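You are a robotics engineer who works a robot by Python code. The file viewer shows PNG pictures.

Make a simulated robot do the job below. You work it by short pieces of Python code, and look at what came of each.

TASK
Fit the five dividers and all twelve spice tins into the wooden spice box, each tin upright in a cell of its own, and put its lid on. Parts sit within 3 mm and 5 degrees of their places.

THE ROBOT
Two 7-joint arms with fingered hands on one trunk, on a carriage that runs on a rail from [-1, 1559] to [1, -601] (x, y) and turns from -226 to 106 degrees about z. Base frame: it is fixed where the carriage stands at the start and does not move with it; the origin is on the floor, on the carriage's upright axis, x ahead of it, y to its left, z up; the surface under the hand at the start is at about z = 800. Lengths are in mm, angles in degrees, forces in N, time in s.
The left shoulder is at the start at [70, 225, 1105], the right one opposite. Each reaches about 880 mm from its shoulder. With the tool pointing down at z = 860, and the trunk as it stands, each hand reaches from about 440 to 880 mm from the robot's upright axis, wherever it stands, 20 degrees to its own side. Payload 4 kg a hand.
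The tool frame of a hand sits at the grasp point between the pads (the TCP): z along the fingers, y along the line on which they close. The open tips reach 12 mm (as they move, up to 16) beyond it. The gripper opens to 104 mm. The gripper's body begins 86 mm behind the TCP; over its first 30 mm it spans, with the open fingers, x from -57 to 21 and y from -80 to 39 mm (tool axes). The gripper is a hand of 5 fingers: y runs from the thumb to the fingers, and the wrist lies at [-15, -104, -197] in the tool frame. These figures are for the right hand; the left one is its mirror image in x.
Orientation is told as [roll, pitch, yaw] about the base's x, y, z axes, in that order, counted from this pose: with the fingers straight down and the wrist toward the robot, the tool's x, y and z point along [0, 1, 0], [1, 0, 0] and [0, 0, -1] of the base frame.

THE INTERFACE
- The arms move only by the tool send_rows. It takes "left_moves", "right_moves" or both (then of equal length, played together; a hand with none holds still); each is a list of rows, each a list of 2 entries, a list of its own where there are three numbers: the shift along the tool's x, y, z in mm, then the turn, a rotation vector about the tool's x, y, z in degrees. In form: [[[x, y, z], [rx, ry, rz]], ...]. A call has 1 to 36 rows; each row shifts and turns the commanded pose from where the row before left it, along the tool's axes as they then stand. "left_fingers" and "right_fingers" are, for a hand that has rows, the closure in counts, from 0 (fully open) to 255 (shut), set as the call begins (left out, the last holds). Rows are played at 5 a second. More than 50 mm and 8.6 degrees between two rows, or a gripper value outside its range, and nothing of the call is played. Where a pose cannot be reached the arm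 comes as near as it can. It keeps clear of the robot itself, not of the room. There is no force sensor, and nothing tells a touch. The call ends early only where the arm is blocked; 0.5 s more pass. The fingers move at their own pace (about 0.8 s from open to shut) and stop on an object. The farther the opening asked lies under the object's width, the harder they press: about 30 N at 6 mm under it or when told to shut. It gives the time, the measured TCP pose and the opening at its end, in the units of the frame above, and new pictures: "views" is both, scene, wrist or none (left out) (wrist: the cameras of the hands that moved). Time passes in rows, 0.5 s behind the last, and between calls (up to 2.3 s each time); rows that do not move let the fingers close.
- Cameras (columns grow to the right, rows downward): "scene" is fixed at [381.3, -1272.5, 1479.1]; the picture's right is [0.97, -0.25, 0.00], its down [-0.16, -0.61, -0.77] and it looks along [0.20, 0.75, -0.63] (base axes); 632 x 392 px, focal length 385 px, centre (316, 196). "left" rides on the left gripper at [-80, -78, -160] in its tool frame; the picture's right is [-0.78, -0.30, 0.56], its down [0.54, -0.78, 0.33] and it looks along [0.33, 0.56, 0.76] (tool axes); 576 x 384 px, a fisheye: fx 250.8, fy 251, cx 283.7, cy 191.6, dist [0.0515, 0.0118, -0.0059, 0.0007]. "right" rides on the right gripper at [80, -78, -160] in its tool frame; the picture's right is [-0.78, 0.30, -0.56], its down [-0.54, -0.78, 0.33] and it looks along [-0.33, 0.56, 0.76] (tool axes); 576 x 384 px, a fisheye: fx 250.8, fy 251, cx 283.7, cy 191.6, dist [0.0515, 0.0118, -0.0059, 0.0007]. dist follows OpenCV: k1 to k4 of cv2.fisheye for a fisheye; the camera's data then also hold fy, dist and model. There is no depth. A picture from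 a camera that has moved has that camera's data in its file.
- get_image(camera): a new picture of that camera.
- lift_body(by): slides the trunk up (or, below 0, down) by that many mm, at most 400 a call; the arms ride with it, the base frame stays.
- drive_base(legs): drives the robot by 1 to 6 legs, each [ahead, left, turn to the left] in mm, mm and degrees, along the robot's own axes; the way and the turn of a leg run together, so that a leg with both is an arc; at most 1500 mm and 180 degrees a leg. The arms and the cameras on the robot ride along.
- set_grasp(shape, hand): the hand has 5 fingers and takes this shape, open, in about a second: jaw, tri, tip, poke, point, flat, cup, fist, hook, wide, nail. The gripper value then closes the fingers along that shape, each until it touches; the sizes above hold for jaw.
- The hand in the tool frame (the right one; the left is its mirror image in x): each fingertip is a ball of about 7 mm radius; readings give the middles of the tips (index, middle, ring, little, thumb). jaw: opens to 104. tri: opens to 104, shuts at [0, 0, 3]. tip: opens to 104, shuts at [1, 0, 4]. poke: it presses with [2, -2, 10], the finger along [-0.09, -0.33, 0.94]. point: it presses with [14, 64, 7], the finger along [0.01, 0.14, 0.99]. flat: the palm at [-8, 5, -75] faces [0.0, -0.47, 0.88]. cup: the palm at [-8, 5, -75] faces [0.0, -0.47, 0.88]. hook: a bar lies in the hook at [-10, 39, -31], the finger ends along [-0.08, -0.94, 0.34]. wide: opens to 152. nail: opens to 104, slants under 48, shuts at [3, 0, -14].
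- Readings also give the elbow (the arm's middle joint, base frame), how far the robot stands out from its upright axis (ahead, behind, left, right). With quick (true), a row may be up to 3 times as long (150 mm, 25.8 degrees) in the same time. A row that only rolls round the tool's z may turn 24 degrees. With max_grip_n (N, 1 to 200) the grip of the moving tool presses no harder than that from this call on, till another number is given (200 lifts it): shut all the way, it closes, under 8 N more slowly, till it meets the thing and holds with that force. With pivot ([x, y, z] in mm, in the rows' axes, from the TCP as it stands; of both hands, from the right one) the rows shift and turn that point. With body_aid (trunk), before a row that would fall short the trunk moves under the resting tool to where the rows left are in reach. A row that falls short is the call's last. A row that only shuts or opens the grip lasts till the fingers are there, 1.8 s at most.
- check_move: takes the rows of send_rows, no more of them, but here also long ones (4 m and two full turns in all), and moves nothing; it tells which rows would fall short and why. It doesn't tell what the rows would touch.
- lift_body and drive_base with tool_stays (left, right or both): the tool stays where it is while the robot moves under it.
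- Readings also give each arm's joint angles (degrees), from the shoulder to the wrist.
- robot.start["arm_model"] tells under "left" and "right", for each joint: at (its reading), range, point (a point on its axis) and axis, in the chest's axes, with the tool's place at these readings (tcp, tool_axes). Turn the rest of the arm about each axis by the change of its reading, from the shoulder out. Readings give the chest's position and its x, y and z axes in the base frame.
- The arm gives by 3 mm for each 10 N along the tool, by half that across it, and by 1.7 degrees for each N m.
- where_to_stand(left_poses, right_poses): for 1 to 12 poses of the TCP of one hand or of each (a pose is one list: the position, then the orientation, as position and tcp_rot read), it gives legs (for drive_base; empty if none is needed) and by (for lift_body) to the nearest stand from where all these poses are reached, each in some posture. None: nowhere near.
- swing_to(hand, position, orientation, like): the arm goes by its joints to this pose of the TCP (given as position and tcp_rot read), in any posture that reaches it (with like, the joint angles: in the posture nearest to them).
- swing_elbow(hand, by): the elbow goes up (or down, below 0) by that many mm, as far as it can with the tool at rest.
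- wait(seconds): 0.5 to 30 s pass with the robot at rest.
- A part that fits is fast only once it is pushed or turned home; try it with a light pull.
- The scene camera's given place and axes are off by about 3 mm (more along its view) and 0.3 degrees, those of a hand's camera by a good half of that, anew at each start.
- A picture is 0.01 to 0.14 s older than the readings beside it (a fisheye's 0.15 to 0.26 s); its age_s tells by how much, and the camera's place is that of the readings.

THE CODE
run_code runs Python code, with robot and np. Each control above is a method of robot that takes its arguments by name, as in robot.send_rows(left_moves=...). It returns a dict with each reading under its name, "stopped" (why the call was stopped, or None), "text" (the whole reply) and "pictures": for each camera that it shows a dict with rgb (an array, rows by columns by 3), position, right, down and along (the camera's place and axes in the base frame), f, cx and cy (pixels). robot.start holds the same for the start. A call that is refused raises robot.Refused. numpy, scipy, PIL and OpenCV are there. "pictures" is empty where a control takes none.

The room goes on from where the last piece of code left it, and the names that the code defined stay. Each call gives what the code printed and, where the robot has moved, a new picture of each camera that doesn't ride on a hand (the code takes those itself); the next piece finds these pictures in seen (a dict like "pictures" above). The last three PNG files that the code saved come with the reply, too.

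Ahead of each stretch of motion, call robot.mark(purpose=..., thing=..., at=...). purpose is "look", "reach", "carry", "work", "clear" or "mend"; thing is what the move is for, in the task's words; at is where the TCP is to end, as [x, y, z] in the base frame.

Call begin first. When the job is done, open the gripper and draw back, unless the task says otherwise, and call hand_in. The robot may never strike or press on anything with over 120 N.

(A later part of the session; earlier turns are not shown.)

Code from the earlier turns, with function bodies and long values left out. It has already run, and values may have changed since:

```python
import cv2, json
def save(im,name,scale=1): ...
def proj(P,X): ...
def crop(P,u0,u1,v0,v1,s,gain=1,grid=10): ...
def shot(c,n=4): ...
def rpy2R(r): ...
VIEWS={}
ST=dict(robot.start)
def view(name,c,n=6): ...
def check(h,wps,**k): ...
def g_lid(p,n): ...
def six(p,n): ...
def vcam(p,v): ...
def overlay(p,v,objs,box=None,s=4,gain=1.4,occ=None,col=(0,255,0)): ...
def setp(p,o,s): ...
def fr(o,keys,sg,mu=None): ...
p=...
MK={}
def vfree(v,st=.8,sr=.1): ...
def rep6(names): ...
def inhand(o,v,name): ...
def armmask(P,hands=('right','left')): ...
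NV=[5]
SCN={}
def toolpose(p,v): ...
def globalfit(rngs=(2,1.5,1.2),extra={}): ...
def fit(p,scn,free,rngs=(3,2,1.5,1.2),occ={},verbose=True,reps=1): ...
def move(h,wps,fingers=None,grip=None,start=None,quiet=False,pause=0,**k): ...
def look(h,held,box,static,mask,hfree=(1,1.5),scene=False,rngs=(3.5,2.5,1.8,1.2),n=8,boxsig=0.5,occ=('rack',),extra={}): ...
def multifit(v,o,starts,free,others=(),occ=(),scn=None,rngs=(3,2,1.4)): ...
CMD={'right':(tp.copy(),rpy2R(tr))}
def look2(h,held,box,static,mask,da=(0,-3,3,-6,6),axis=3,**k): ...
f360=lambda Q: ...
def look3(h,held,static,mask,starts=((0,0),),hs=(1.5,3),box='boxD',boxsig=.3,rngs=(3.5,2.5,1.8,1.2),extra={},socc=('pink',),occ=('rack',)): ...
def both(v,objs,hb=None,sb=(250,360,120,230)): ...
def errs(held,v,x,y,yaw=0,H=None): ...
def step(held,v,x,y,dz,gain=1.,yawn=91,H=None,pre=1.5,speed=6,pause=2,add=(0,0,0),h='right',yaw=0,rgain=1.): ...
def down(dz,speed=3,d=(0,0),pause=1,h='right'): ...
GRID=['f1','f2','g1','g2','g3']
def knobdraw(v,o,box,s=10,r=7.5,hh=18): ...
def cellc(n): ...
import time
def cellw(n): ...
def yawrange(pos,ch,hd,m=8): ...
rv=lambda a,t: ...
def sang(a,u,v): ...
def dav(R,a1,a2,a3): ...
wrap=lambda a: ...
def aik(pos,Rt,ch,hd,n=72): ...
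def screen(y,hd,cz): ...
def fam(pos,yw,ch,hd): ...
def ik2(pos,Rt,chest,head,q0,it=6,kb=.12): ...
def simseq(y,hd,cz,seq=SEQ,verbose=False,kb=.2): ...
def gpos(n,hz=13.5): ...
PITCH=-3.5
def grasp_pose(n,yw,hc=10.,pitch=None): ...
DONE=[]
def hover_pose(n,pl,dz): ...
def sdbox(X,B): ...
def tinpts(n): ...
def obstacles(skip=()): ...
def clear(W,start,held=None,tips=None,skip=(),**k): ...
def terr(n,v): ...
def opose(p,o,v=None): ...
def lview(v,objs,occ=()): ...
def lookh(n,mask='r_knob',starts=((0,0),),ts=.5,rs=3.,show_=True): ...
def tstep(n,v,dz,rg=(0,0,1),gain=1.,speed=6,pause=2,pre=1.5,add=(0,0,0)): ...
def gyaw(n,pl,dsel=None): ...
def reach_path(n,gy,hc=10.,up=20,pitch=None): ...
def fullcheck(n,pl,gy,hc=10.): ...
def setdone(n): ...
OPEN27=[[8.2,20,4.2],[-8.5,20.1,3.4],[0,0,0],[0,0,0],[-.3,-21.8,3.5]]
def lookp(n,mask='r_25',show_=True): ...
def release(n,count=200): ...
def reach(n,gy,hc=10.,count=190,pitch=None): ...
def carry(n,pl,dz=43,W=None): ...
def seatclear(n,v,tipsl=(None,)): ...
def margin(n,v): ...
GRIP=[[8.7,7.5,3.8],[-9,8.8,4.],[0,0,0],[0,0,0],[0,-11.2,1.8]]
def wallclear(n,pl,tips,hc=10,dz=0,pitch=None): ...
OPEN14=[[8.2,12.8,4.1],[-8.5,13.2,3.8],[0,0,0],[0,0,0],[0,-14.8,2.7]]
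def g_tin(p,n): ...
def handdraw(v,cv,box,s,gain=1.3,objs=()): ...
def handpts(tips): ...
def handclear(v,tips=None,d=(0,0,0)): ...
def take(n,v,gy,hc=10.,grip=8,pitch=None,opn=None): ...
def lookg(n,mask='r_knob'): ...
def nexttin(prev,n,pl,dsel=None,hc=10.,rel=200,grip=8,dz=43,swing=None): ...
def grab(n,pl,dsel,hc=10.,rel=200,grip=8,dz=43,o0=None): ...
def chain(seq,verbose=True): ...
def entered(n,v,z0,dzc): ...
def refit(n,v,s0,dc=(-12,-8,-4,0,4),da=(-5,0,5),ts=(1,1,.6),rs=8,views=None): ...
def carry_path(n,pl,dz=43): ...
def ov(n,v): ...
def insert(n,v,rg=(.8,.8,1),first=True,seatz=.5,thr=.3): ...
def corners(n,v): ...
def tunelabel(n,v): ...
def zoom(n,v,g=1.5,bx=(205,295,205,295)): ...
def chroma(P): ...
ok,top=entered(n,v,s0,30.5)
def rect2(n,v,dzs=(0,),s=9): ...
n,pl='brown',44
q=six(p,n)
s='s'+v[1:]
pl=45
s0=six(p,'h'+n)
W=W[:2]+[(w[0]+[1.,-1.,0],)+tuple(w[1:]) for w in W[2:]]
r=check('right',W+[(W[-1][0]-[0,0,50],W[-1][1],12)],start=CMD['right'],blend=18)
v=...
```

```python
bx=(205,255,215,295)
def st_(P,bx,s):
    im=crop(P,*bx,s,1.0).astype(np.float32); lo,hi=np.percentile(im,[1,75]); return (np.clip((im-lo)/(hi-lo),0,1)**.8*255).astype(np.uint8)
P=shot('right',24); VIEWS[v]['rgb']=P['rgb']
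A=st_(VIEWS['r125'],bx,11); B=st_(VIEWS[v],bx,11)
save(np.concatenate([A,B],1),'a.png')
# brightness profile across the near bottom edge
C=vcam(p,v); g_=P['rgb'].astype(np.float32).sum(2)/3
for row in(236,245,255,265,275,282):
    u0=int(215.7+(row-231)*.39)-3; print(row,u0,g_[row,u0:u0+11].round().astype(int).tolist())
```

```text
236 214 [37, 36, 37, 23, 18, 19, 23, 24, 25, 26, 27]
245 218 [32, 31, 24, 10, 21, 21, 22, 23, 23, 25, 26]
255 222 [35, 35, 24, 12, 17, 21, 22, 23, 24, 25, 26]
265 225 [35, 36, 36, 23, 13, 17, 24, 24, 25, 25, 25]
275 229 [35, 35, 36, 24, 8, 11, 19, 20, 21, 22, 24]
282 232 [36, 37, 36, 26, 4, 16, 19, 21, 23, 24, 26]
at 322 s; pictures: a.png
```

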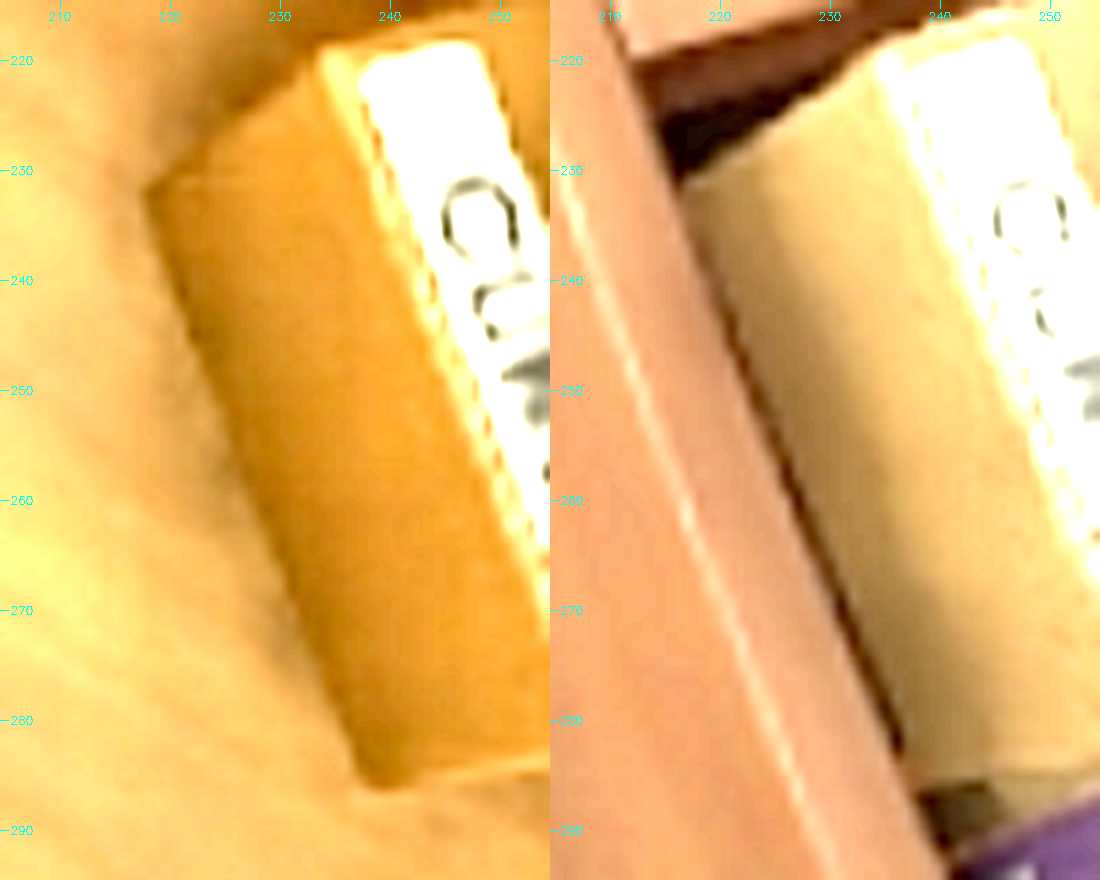

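```python
setp(p,'h'+n,[1.35,.45,-13.05,-2.2,4.7,-42.5]); terr(n,v); sH=six(p,'h'+n); vH=v
for row in(245,282):
    a,A_=opose(p,'h'+n,v); ha,hb=p['tr1']/2,p['tc1']/2
    for sx in(1,-1):
        U=proj(vcam(p,v),np.array([[sx*ha,t*hb,-p['tH']] for t in np.linspace(-1,1,50)])@A_.T+a); U=U[np.argsort(U[:,1])]
        if U[:,0].mean()<240: print(row,np.interp(row,U[:,1],U[:,0]).round(1))
tstep(n,v,39.5,rg=(.85,.85,1),pre=2,speed=4); print(ST['right_fingertips'])
v=lookh(n,rs=.3,ts=.15,show_=False); corners(n,v)
bx=(205,295,205,295); save(np.concatenate([overlay(p,vH,['h'+n],bx,7,1.8),overlay(p,v,['h'+n],bx,7,1.8)],1),'a.png'); save(rect2(n,v,(3.5,)),'b.png')
```

```text
ERR top [1.17, -0.51, 47.84] bottom [-0.88, -0.53, 47.89] rot [0.02, 3.04, 0.86] play [1.9, 1.3]
245 220.9
282 236.3
t 324.4 right [504.5, -337.2, 903.9] [-1.5, -5.2, 44.4] open 4.7 q [37.0, 36.7, -63.8, 111.3, 16.7, -66.3, 50.0] chest [0.4, -485.8, 1300.2]
[[9.6, 9.1, 3.7], [-9.2, 8.7, 4.4], [-25.6, -3.5, -65.7], [-36.3, -5.2, -70.4], [0.1, -8.9, 3.2]]
box score 465 held score 48 [62, 3] hbrown [1.53, 0.4, -13.03, -2.2, 4.73, -42.48] 0
r127 [1.73, 0.56, -0.93, -0.15, 0.33, -0.2] 0
l127 [2.17, -0.65, -1.1, -0.06, 0.28, 0.03] 0
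boxD [564.81, -418.6, 0.0, 0.0, 0.0, 1.26] 0
ERR top [1.63, 1.06, 39.77] bottom [1.46, 1.11, 39.77] rot [0.06, 0.25, 0.47] play [1.9, 1.3]
[[24.2, 27.8, 3.9], [24.6, -25.2, 3.8], [-21.7, 27.4, 4.1], [-21.3, -25.6, 4.0]] cell 24.9 27.8
at 324 s; pictures: scene, a.png, b.png
```

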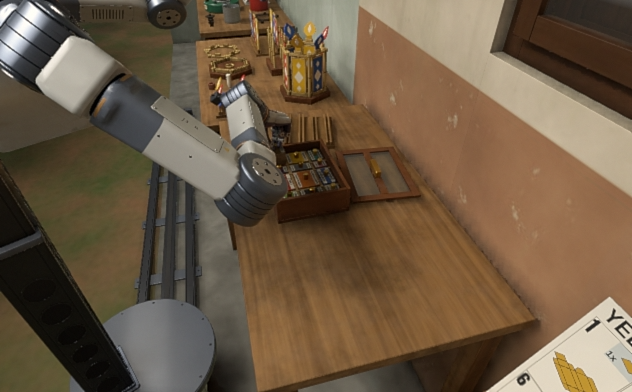

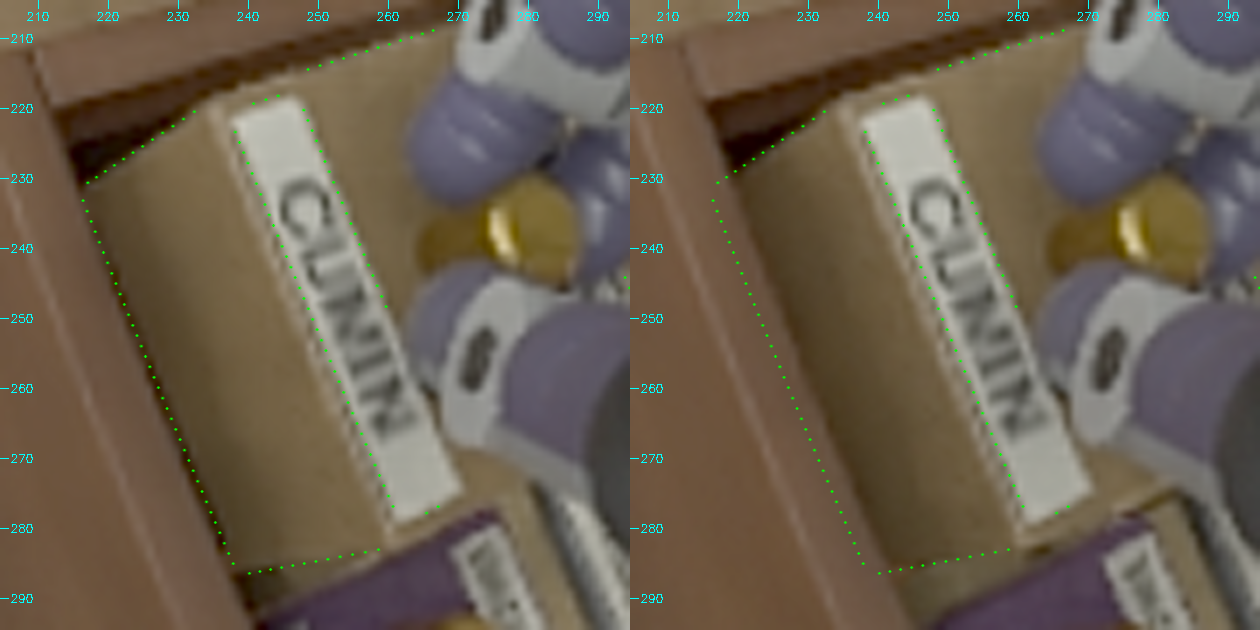

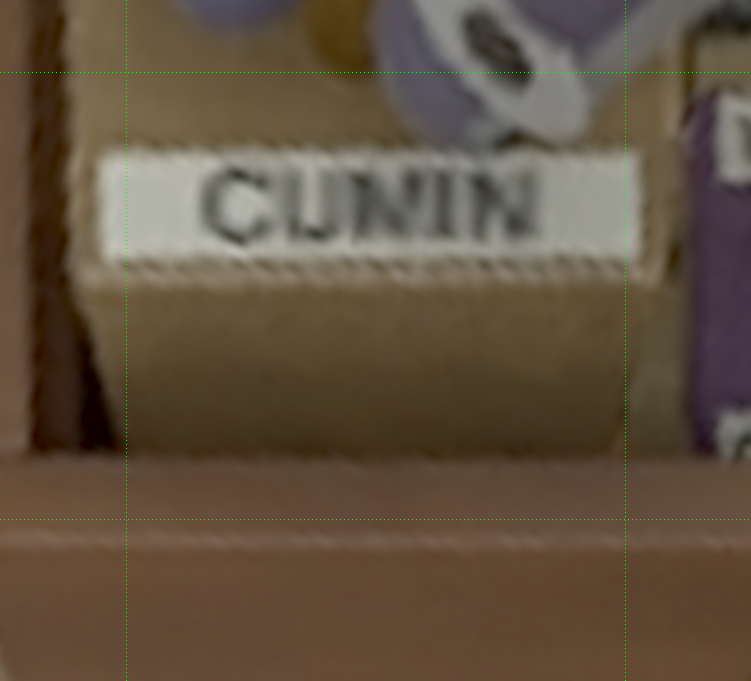

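```python
s0=six(p,'h'+n); tstep(n,v,30.5,rg=(0,0,0),gain=0,pre=1.,speed=4,add=(-1.35,-1.2,0)); v=lookh(n,rs=1.,show_=False); ok,top=entered(n,v,s0,30.5); corners(n,v); print(ST['right_fingertips'])
save(overlay(p,v,['h'+n,'boxD']+GRID,(195,315,195,305),6.5,1.8,occ=['s'+o for o in DONE]),'a.png'); print('hand at seat',[handclear(v,t,(0,0,.5-top[2])) for t in(None,OPEN14,OPEN27)])
```

```text
t 325.5 right [503.8, -337.5, 893.3] [-1.4, -5.2, 44.4] open 4.7 q [36.0, 36.7, -64.1, 110.6, 15.6, -65.2, 50.3] chest [0.4, -486.0, 1300.2]
box score 440 held score 46 [57, 3] hbrown [1.6, 0.52, -13.02, -2.04, 4.89, -42.4] 0
r128 [0.49, -0.21, -0.03, -0.09, 0.38, -0.14] 0
l128 [2.22, -0.57, -1.05, -0.05, 0.28, 0.04] 0
boxD [564.81, -418.6, 0.0, 0.0, 0.0, 1.28] 0
ERR top [-0.21, -0.45, 30.58] bottom [-0.54, -0.26, 30.58] rot [0.3, 0.49, 0.55] play [1.9, 1.3]
ERR top [-0.21, -0.45, 30.58] bottom [-0.54, -0.26, 30.58] rot [0.3, 0.49, 0.55] play [1.9, 1.3]
entered True
[[22.1, 26.4, -5.3], [22.6, -26.5, -5.6], [-23.7, 26.0, -4.9], [-23.2, -26.9, -5.2]] cell 24.9 27.8
[[9.6, 9.1, 3.7], [-9.2, 8.7, 4.4], [-25.6, -3.5, -65.7], [-36.3, -5.2, -70.4], [0.1, -8.9, 3.2]]
hand at seat [4.6, 1.2, -3.2]
at 326 s; pictures: scene, a.png
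```

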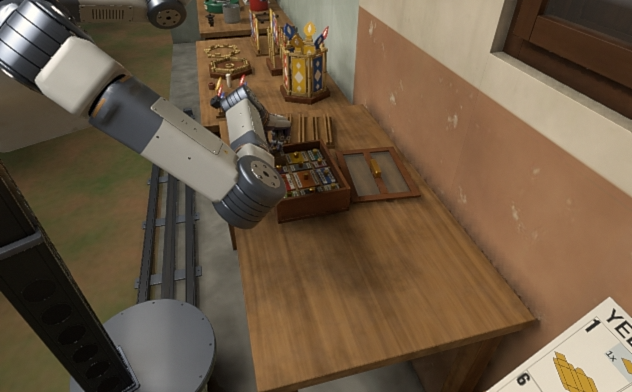

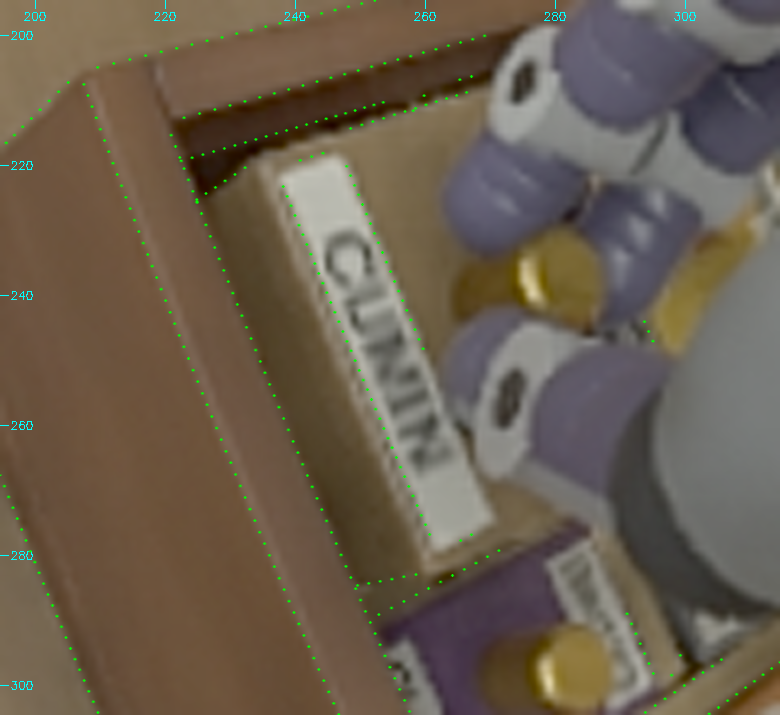

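```python
down(top[2]-.5,10,d=(.3,0),pause=2); v=lookh(n,rs=1.,show_=False); print(handclear(v),handclear(v,OPEN14)); CMD['right']=toolpose(p,v); vlast=v
print(g_lid(p,'lid'))
ims=[]
for k in('r91','r54','r124','l128'):
    C=vcam(p,k); T,Q=opose(p,'lid'); u=proj(C,T+[0,0,10]).round().astype(int); r_=40 if k[0]=='r' else 25; u=np.clip(u,[r_,r_],[576-r_,384-r_]); print(k,u,(Q.T@(C['position']-T)).round())
    ims.append(overlay(p,k,['lid'],(u[0]-r_,u[0]+r_,u[1]-r_,u[1]+r_),560/(2*r_),1.5)[:560,:560])
save(np.concatenate([np.concatenate(ims[:2],1),np.concatenate(ims[2:],1)],0),'a.png')
```

```text
t 326.8 right [504.0, -336.8, 865.7] [-1.4, -5.2, 44.4] open 4.8 q [33.7, 35.7, -64.7, 106.8, 12.9, -61.3, 50.6] chest [0.1, -486.0, 1300.3]
box score 312 held score 19 [24, 2] hbrown [1.56, 0.35, -12.98, -2.14, 4.62, -42.31] 0
r129 [0.77, -0.47, -1.05, -0.0, 0.33, -0.07] 0
l129 [2.44, -0.27, -1.13, -0.08, 0.3, 0.05] 0
boxD [564.8, -418.6, 0.0, 0.0, 0.0, 1.29] 0
ERR top [0.5, -0.03, 1.61] bottom [0.39, 0.18, 1.62] rot [0.31, 0.16, 0.7] play [1.9, 1.3]
5.5 2.2
(array([[[ -96.2, -127.5,    0. ],
        [  96.2, -127.5,    0. ]],

       [[  96.2, -127.5,    0. ],
        [  96.2,  127.5,    0. ]],

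       [[  96.2,  127.5,    0. ],
        [ -96.2,  127.5,    0. ]],

       [[ -96.2,  127.5,    0. ],
        [ -96.2, -127.5,    0. ]],

       [[ -96.2, -127.5,   -5. ],
        [  96.2, -127.5,   -5. ]],

       [[  96.2, -127.5,   -5. ],
        [  96.2,  127.5,   -5. ]],

       [[  96.2,  127.5,   -5. ],
        [ -96.2,  127.5,   -5. ]],

       [[ -96.2,  127.5,   -5. ],
        [ -96.2, -127.5,   -5. ]],

       [[  11.3, -106.5,    0. ],
        [  75.2, -106.5,    0. ]],

       [[  75.2, -106.5,    0. ],
        [  75.2,  106.5,    0. ]],

       [[  75.2,  106.5,    0. ],
        [  11.3,  106.5,    0. ]],

       [[  11.3,  106.5,    0. ],
        [  11.3, -106.5,    0. ]],

       [[ -75.2, -106.5,    0. ],
        [ -11.3, -106.5,    0. ]],

       [[ -11.3, -106.5,    0. ],
        [ -11.3,  106.5,    0. ]],

       [[ -11.3,  106.5,    0. ],
        [ -75.2,  106.5,    0. ]],

       [[ -75.2,  106.5,    0. ],
        [ -75.2, -106.5,    0. ]]]), array([[ -96.2, -127.5,   -5. ,   96.2,  127.5,    0. ],
       [ -10. ,  -32. ,    0. ,   10. ,   32. ,   25. ]]))
r91 [195  93] [-225. -152.  260.]
r54 [334  83] [-355. -438.  277.]
r124 [ 55 119] [ -59. -151.  213.]
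l128 [459 173] [-255.   42.  611.]
at 327 s; pictures: scene, a.png
```

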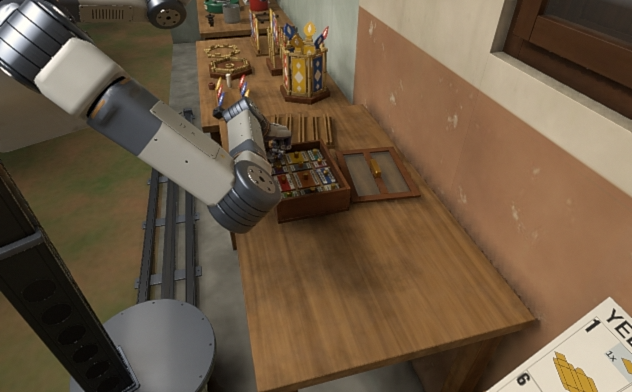

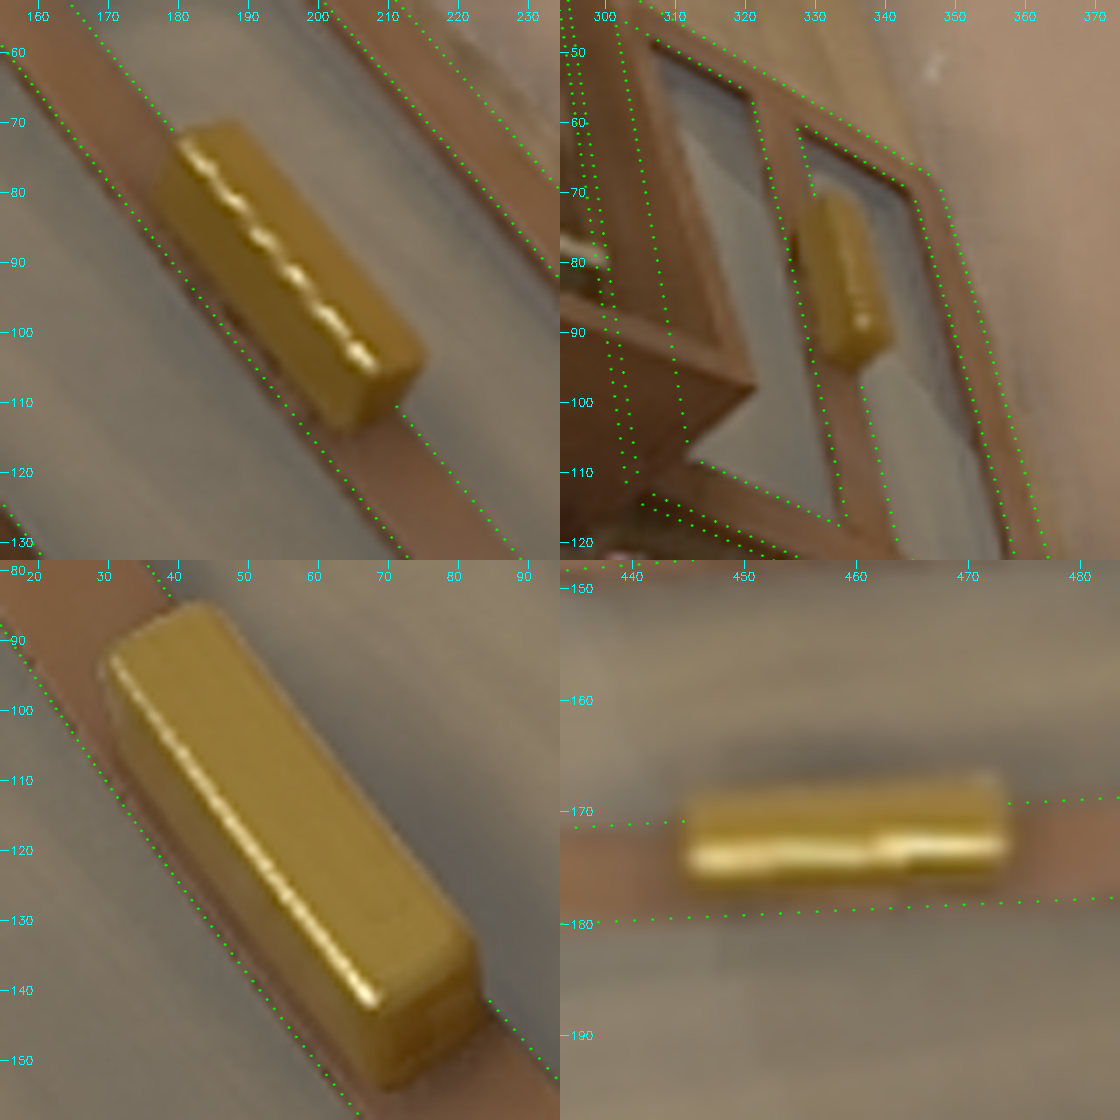

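```python
g_lid_old=g_lid
def g_lid(p,n):
    E,B=g_lid_old(p,n); w,l,h=p['hw'],p['hl'],p['hh']; k=.7; X=[]
    for s in(1,-1):
        X+=[[[s*(w-k),-l+3,h-k],[s*(w-k),l-3,h-k]],[[-w+3,s*(l-k),h-k],[w-3,s*(l-k),h-k]],[[s*w,-l+3,0.2],[s*w,l-3,0.2]],[[-w+3,s*l,0.2],[w-3,s*l,0.2]]]
        for t in(1,-1): X.append([[s*(w-k),t*(l-k),3],[s*(w-k),t*(l-k),h-3]])
    B=B.copy(); B[1]=[-w+k,-l+k,0,w-k,l-k,h-k]
    return np.concatenate([E,np.array(X,float)]),B
p['hw']=8.;p['hl']=32.;p['hh']=19.
vs=['r91','r54','r124','r125','l128','l129','l54','s54']
free={**{k:(None,3) for k in('hw','hl','hh')},**{k:(None,.5) for k in('la','lb','lf','lm')},'lz':(None,1),'lth':(None,1.5),**fr('lid','xy',1),'lid.c':(None,.5),**vfree('r124',1.5,.2),**vfree('r125',1.5,.2)}
fit(p,{k:['lid','boxD'] for k in vs},free,rngs=(3,2,1.5,1.2),reps=2); print({k:round(p[k],2) for k in free if '.' not in k}); rep6(['lid','r124','r125'])
save(overlay(p,'r124',['lid'],(0,200,30,230),5.5,1.5),'a.png')
save(np.concatenate([crop(VIEWS['r91'],185,295,115,205,8,1.7),overlay(p,'r91',['lid'],(185,295,115,205),8,1.7)],0),'b.png')
```

```text
median res 0.28 px, n=6410, score 3175 
{'hw': 8.35, 'hl': 34.43, 'hh': 21.41, 'la': 96.16, 'lb': 127.4, 'lf': 21.03, 'lm': 10.93, 'lz': 12.15, 'lth': 7.18}
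lid [788.97, -408.49, 0.0, 0.0, 0.0, -6.17] 0
r124 [1.48, 0.91, -0.5, 0.06, -0.3, 0.03] 0
r125 [0.94, 0.96, -1.4, 0.08, -0.27, -0.02] 0
at 327 s; pictures: a.png, b.png
```

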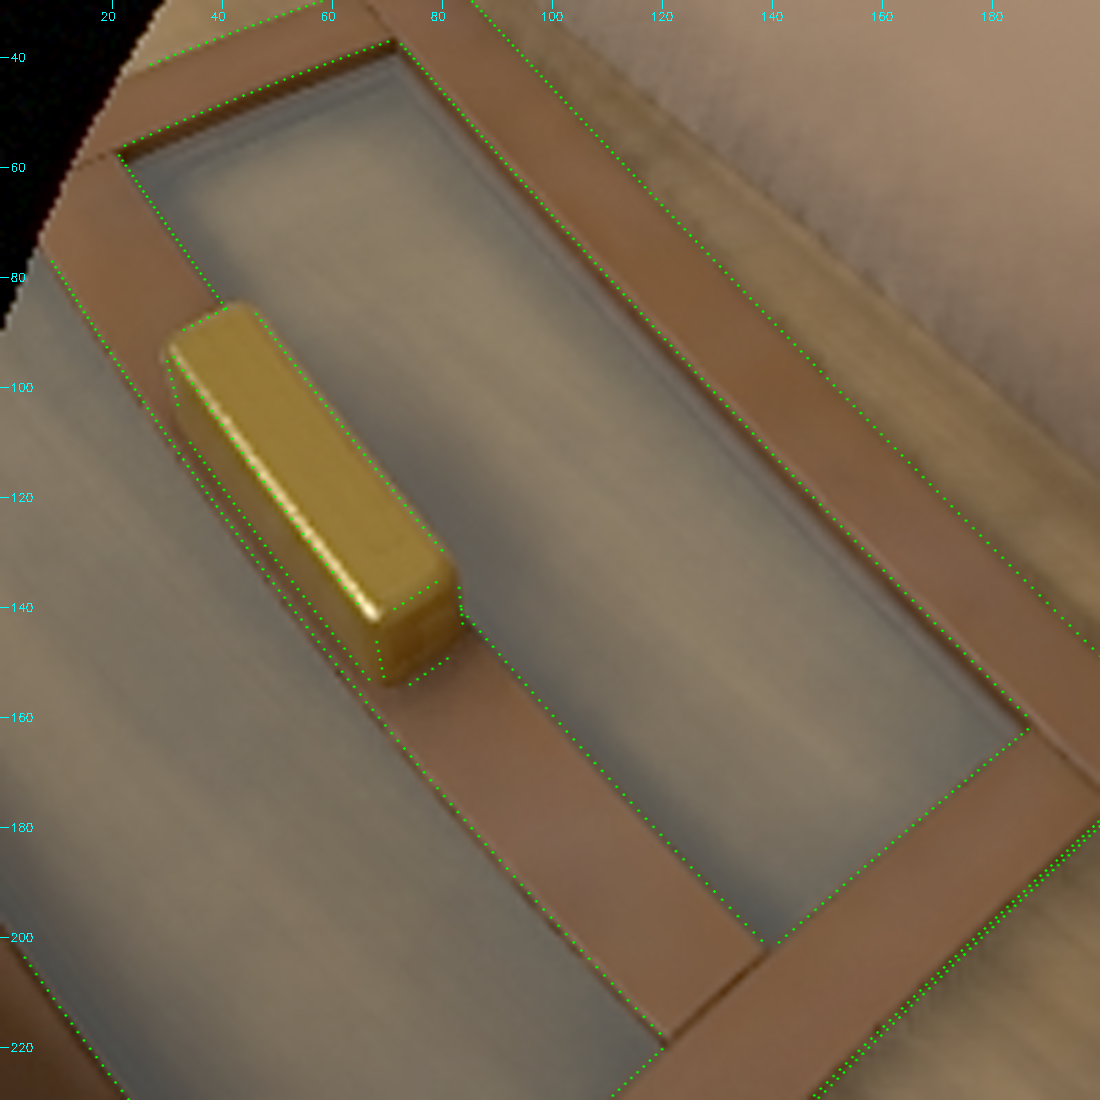

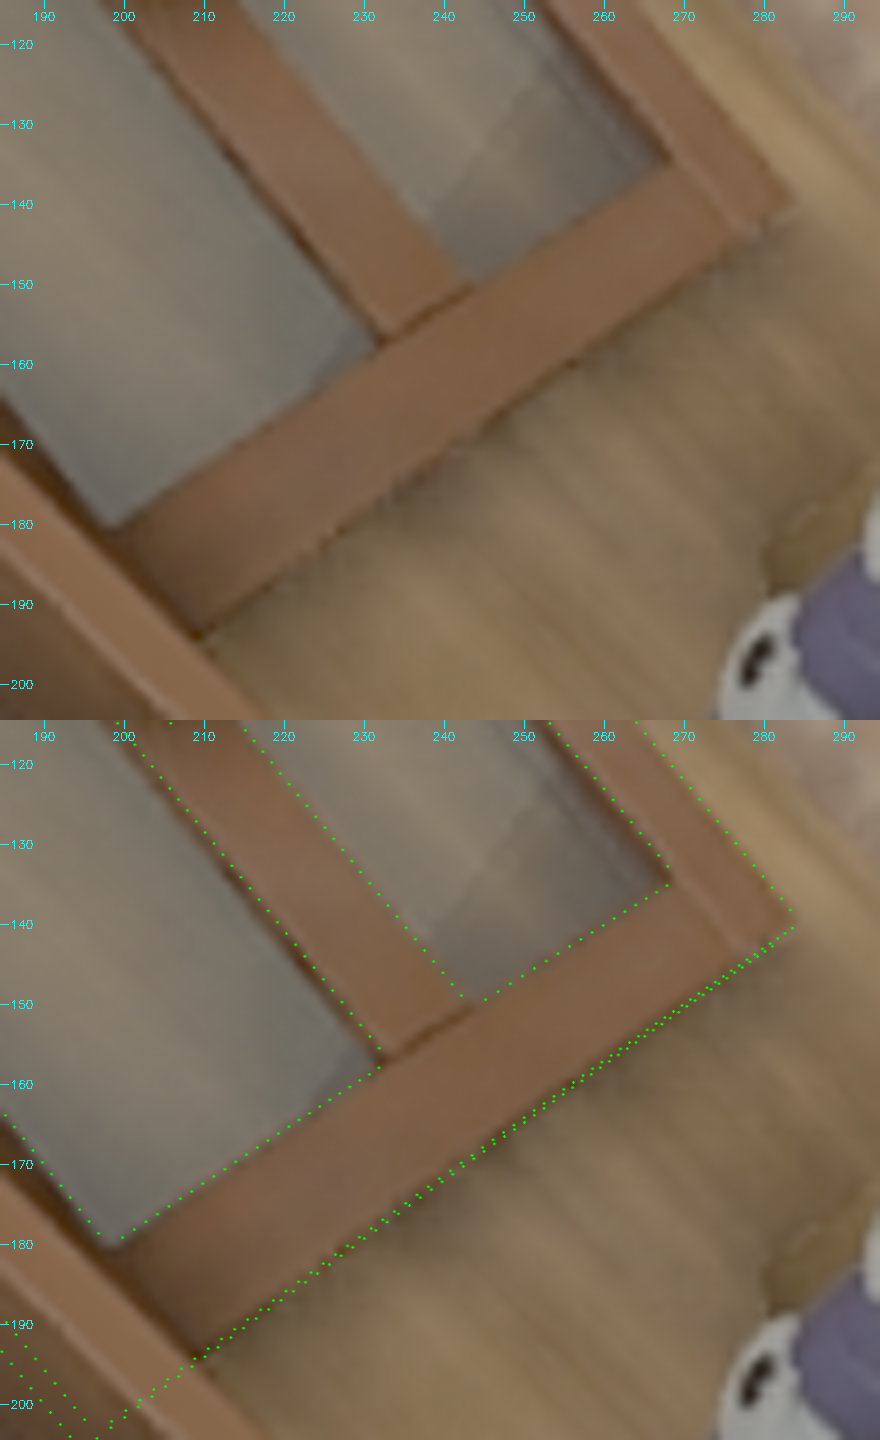

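```python
HK=np.array([0,-.4,3.3])
def lid_grasp(hc=12.):
    T,Q=opose(p,'lid'); r=np.array([0,PITCH,p['lid.c']]); return T+[0,0,hc]-rpy2R(r)@HK,r
g,r=lid_grasp(); print(g,r); T,Q=CMD['right']; r0=f360(Q); u=(g-T)[:2]/np.linalg.norm((g-T)[:2])
WL=[(np.r_[T[:2],900],r0,22),(np.r_[T[:2]+u*35,920],r0+(r-r0)*.08),(np.r_[g[:2]-u*45,915],r),(g+[0,0,45],r,25),(g+[0,0,24],r,12)]
clear(WL,CMD['right'],blend=15,tips=OPEN14,skip=['brown'])
Tb,Qb=opose(p,'boxD'); c=Tb+[0,0,p['zt']+p['lth']+15.3]; rp=[0,PITCH,p['boxD.c']]; print(c)
check('right',WL+[(g,r,10),(g+[0,0,90],r),(c+[0,0,20],rp),(c,rp,10)],start=CMD['right'],blend=10,acc=40);
```

```text
[ 789.2 -408.5  828. ] [ 0.  -3.5 -6.2]
hand {'boxD': np.float64(2.2), 'f1': np.float64(12.2), 'g1': np.float64(14.4), 'lid': np.float64(9.2)} tin {}
[ 564.8 -418.6  897.9]
25 rows: every row is in reach
right fingertips at the last pose, as now bent (base frame): [[573.0, -410.0, 895.0], [573.0, -428.0, 895.0], [556.0, -444.0, 964.0], [555.0, -456.0, 968.0], [554.0, -419.0, 895.0]]
at 327 s; pictures: scene
```

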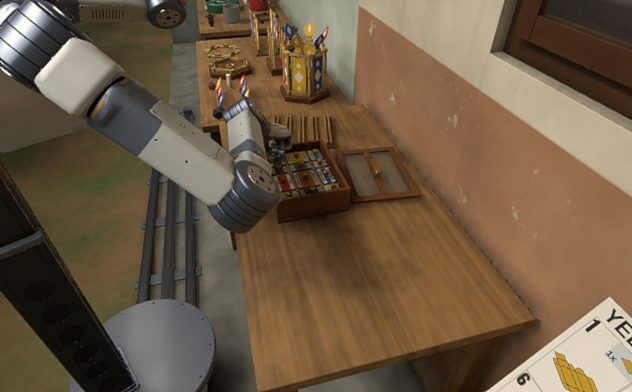

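```python
release('brown',224)
robot.mark(purpose='reach',thing='lid of the spice box',at=g.round(1).tolist())
move('right',WL,start=CMD['right'],blend=15,pause=2); CMD['right']=(WL[-1][0],rpy2R(WL[-1][1]))
NV[0]+=1; v='r%d'%NV[0]; P=view(v,'right',10); P['mask']=MK['r_15']; s='s%d'%NV[0]; Ps=view(s,'scene',8); Ps['with']=v; Ps['mask']=armmask(Ps)
ST_=['s'+o for o in DONE]
fit(p,{v:['boxD','lid']+GRID},vfree(v,1.5,.2),rngs=(3.5,2.5,1.5),reps=2,occ={v:ST_}); l=lview(v,['boxD','lid']+GRID,ST_)
fit(p,{v:['boxD','lid']+GRID,s:['lid','boxD'],l:['boxD','lid']+GRID},{**vfree(v,1.5,.2),**fr('lid','xy',.7),'lid.c':(None,.4)},rngs=(1.8,1.2),reps=2,occ={k:ST_ for k in(v,s,l)}); rep6([v,l,'lid'])
T,Q=toolpose(p,v); print('off',(lid_grasp()[0]-T).round(1),f360(Q))
save(overlay(p,v,['lid','boxD']+GRID+ST_,(0,420,20,384),2.6,1.5),'a.png'); save(crop(VIEWS[l],400,576,120,340,5,1.4),'b.png')
```

```text
t 328.1 right [503.9, -336.8, 865.8] [-1.4, -5.2, 44.4] open 10.8 q [33.7, 35.7, -64.7, 106.8, 12.9, -61.4, 50.6] chest [0.2, -485.9, 1300.2]
[[9.1, 12.2, 3.7], [-8.8, 13.2, 3.8], [-25.6, -3.5, -65.7], [-36.3, -5.2, -70.4], [0.3, -12.5, 3.1]]
t 331.5 right [787.7, -409.3, 854.6] [0.1, -4.1, -6.4] open 13.1 q [51.1, 18.9, -51.0, 48.4, 10.6, -59.5, 65.5] chest [0.7, -486.8, 1299.8]
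median res 0.16 px, n=626, score 446 {'r130:boxD': (29, 0.09), 'r130:lid': (597, 0.16)}
median res 0.25 px, n=1886, score 996 
r130 [1.21, 0.61, -1.15, 0.04, 0.07, -0.02] 0
l130 [1.96, -0.89, 0.6, 0.02, 0.31, 0.06] 0
lid [788.95, -408.49, 0.0, 0.0, 0.0, -6.27] 0
off [ -0.2   0.3 -25.4] [ 0.1 -4.  -6.5]
at 332 s; pictures: scene, a.png, b.png
```

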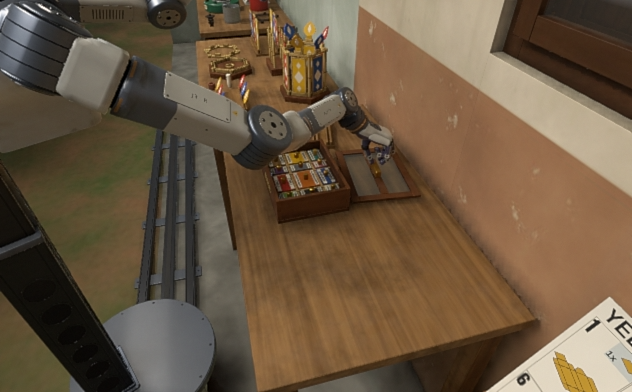

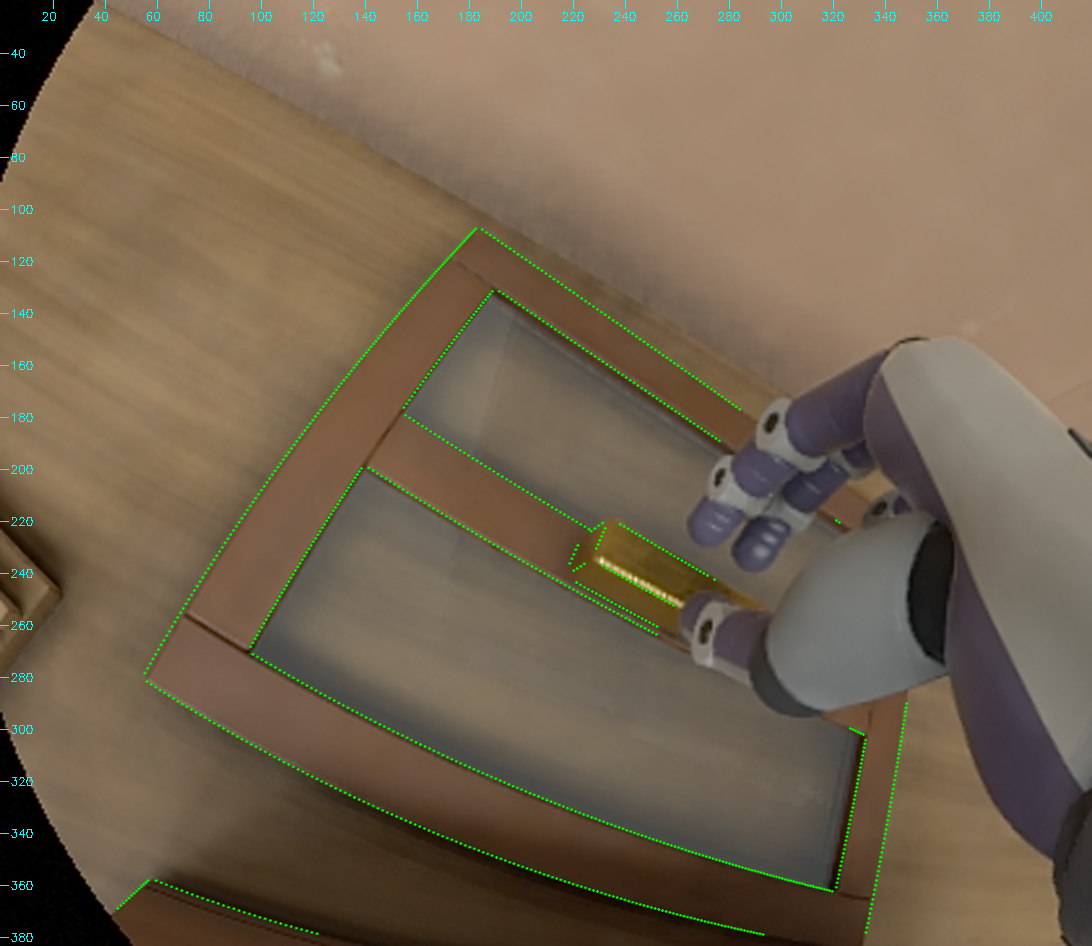

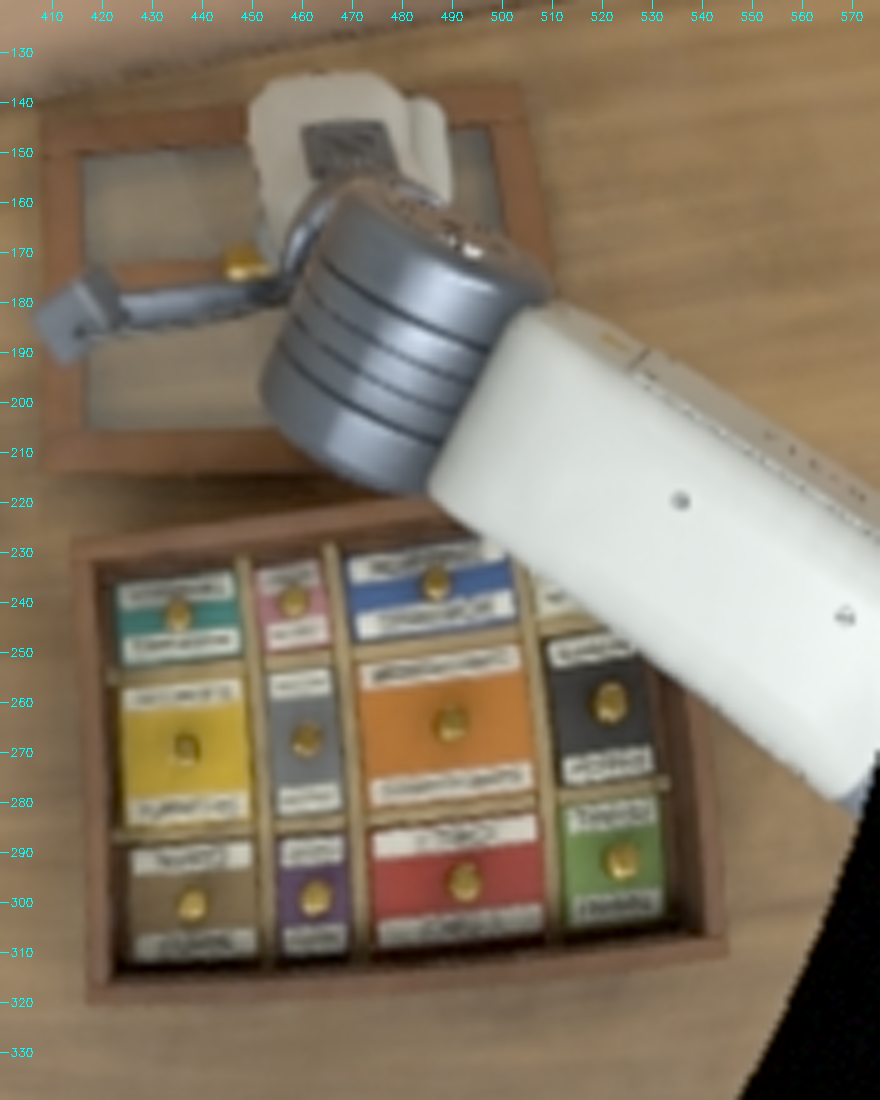

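```python
NOLAB=set()
use={}; occ_={}
for k,sc in SCN.items():
    if k[0]=='r' and k[1:].isdigit() and int(k[1:])>=63 and k in sc:
        ss=[o for o in sc[k] if o in ST_]
        if ss and int(k[1:])%2==0 or k in('r91',): use[k]=ss or ['sorange','spurple','sblue','scream','steal','sgrey']; occ_[k]=['boxD']+GRID+[o for o in sc[k] if o[0]=='h']
use={k:o for k,o in use.items() if not any(x[0]=='h' for x in SCN[k][k]) or True}
for k in use:   # held tins moved since: mask their area instead
    occ_[k]=[o for o in occ_[k] if o[0]!='h']; m=VIEWS[k]['mask'].copy()
    if k!='r91' and k!='r78': m[185:305,200:310]=True
    VIEWS[k]['mask']=m
use[s]=ST_; use[l]=ST_; occ_[s]=occ_[l]=['boxD']+GRID
free={}
for o in ST_: free.update({**fr(o,'xy',1.5),o+'.z':(0,3),o+'.a':(0,2),o+'.b':(0,2),o+'.c':(0,3)})
t0=time.time(); fit(p,use,free,rngs=(2.5,1.8,1.2),occ=occ_,reps=2); print(len(use),time.time()-t0)
for o in ST_:
    q=six(p,o); q[:2]-=cellc(o[1:])[:2]; print(o[1:],q.round(1).tolist())
u=proj(vcam(p,s),opose(p,'boxD')[0]+[0,0,50]).round().astype(int); save(crop(VIEWS[s],u[0]-55,u[0]+55,u[1]-45,u[1]+50,10,1.4),'a.png')
save(overlay(p,l,ST_,(410,550,215,325),8,1.4,occ=['boxD']+GRID),'b.png')
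```

```text
median res 0.28 px, n=6717, score 4073 
24 10.307385206222534
orange [-0.8, 0.1, 1.6, 0.4, 1.2, -0.4]
purple [-0.7, -0.2, 1.6, -0.5, 0.4, -0.1]
blue [-0.3, -0.2, 1.3, 0.5, 0.1, 1.8]
cream [0.5, 1.1, -0.2, 0.8, -5.6, -0.4]
teal [0.1, -1.1, 1.5, 0.0, 0.2, -0.0]
grey [-0.5, -0.3, 2.0, 0.1, 1.2, 1.0]
pink [0.8, 0.0, 0.6, -0.7, -0.1, 1.7]
green [0.2, 0.6, -0.1, -3.7, -2.2, 2.9]
black [-0.7, -0.3, 0.8, 0.0, 0.4, 0.8]
red [-0.3, 0.4, 1.4, -0.3, 0.7, 0.3]
yellow [-0.9, 0.7, -0.8, -0.0, 0.4, 0.5]
brown [-0.8, -0.2, 0.3, 0.0, 0.6, 0.7]
at 332 s; pictures: a.png, b.png
```

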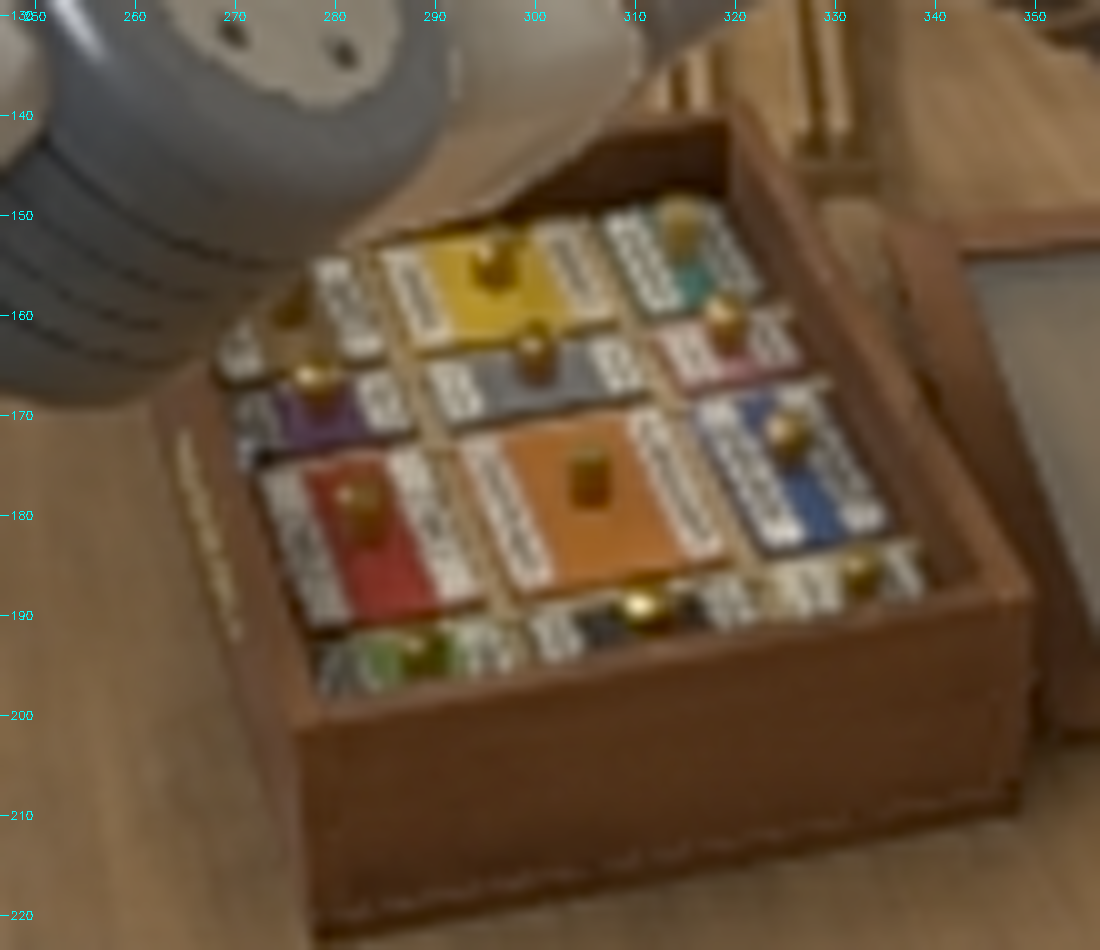

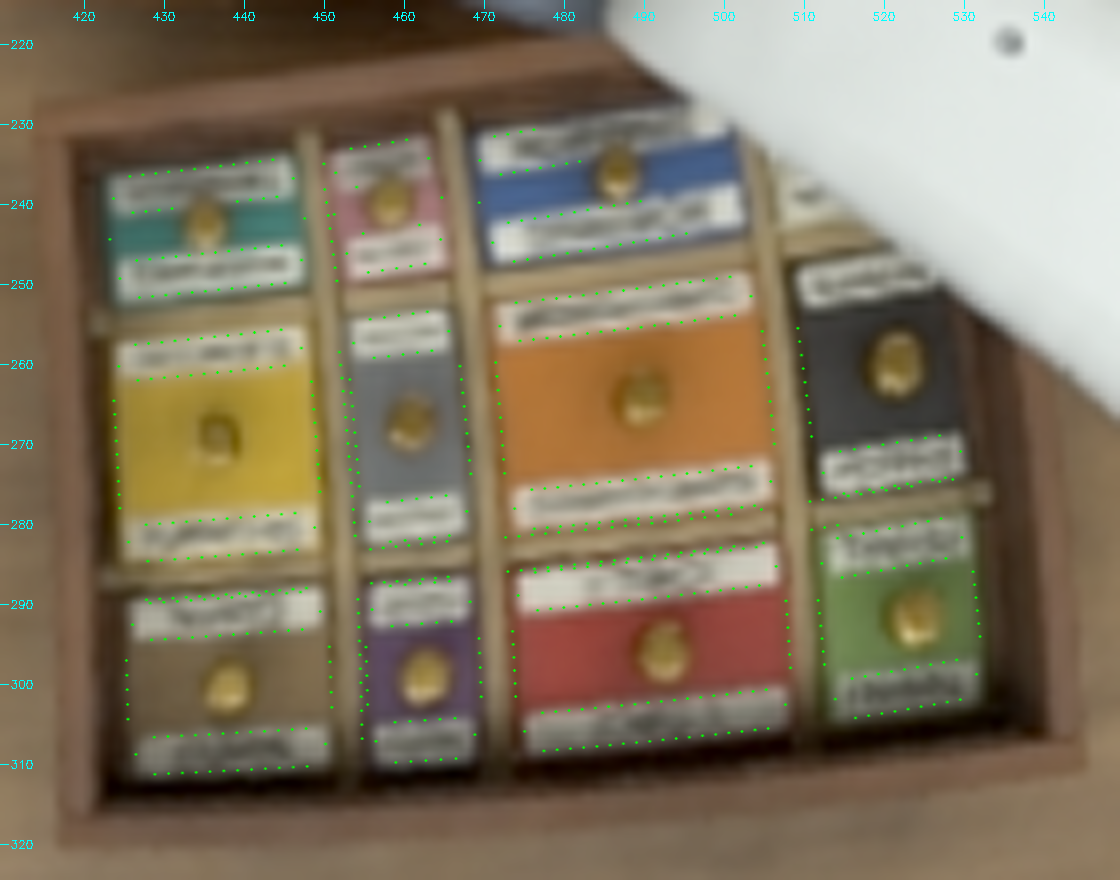

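```python
for o in('scream','sgreen'):
    q=six(p,o); q[2:5]=[.8,0,0]; setp(p,o,q)
NOLAB={'cream'}
for k in ('r91','r115','r117'): VIEWS[k]['mask']=MK['r_25'] if k=='r91' else MK['r_knob']
fit(p,{'r91':['scream'],'r98':['scream']},{**fr('scream','xy',1.5),'scream.c':(0,3)},rngs=(2,1.3),occ={k:['boxD']+GRID for k in('r91','r98')},reps=2)
fit(p,{k:['sgreen'] for k in('r115','r117',l)},{**fr('sgreen','xy',1.5),'sgreen.c':(0,3)},rngs=(2,1.3),occ={k:['boxD']+GRID for k in('r115','r117',l)},reps=2)
for o in('scream','sgreen'):
    q=six(p,o); q[:2]-=cellc(o[1:])[:2]; print(o[1:],q.round(1).tolist())
def kd(k,o,r_=40):
    u=proj(vcam(p,k),opose(p,o)[0]).round().astype(int); u=np.clip(u,[r_,r_],[576-r_,384-r_]); bx=(u[0]-r_,u[0]+r_,u[1]-r_,u[1]+r_); sc=560/(2*r_)
    C=vcam(p,k); T,Q=opose(p,o,k); im=overlay(p,k,[o],bx,sc,1.6,occ=['boxD']+GRID); a=np.linspace(0,2*np.pi,40)
    for z in(0,16):
        for w in proj(C,np.c_[6*np.cos(a),6*np.sin(a),np.full(40,z)]@Q.T+T): cv2.circle(im,(int((w[0]-bx[0]+.5)*sc),int((w[1]-bx[2]+.5)*sc)),1,(255,0,0),-1)
    return im[:560,:560]
save(np.concatenate([np.concatenate([kd('r91','scream'),kd('r98','scream')],1),np.concatenate([kd('r115','sgreen'),kd('r112','sgreen')],1)],0),'a.png')
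```

```text
median res 0.48 px, n=74, score 28 {'r91:scream': (72, 0.47), 'r98:scream': (2, 0.72)}
median res 0.43 px, n=229, score 102 {'r115:sgreen': (87, 0.4), 'r117:sgreen': (106, 0.52), 'l130:sgreen': (36, 0.39)}
cream [-0.4, 1.4, 0.8, 0.0, 0.0, -0.1]
green [0.9, 0.4, 0.8, 0.0, 0.0, 1.4]
at 332 s; pictures: a.png
```

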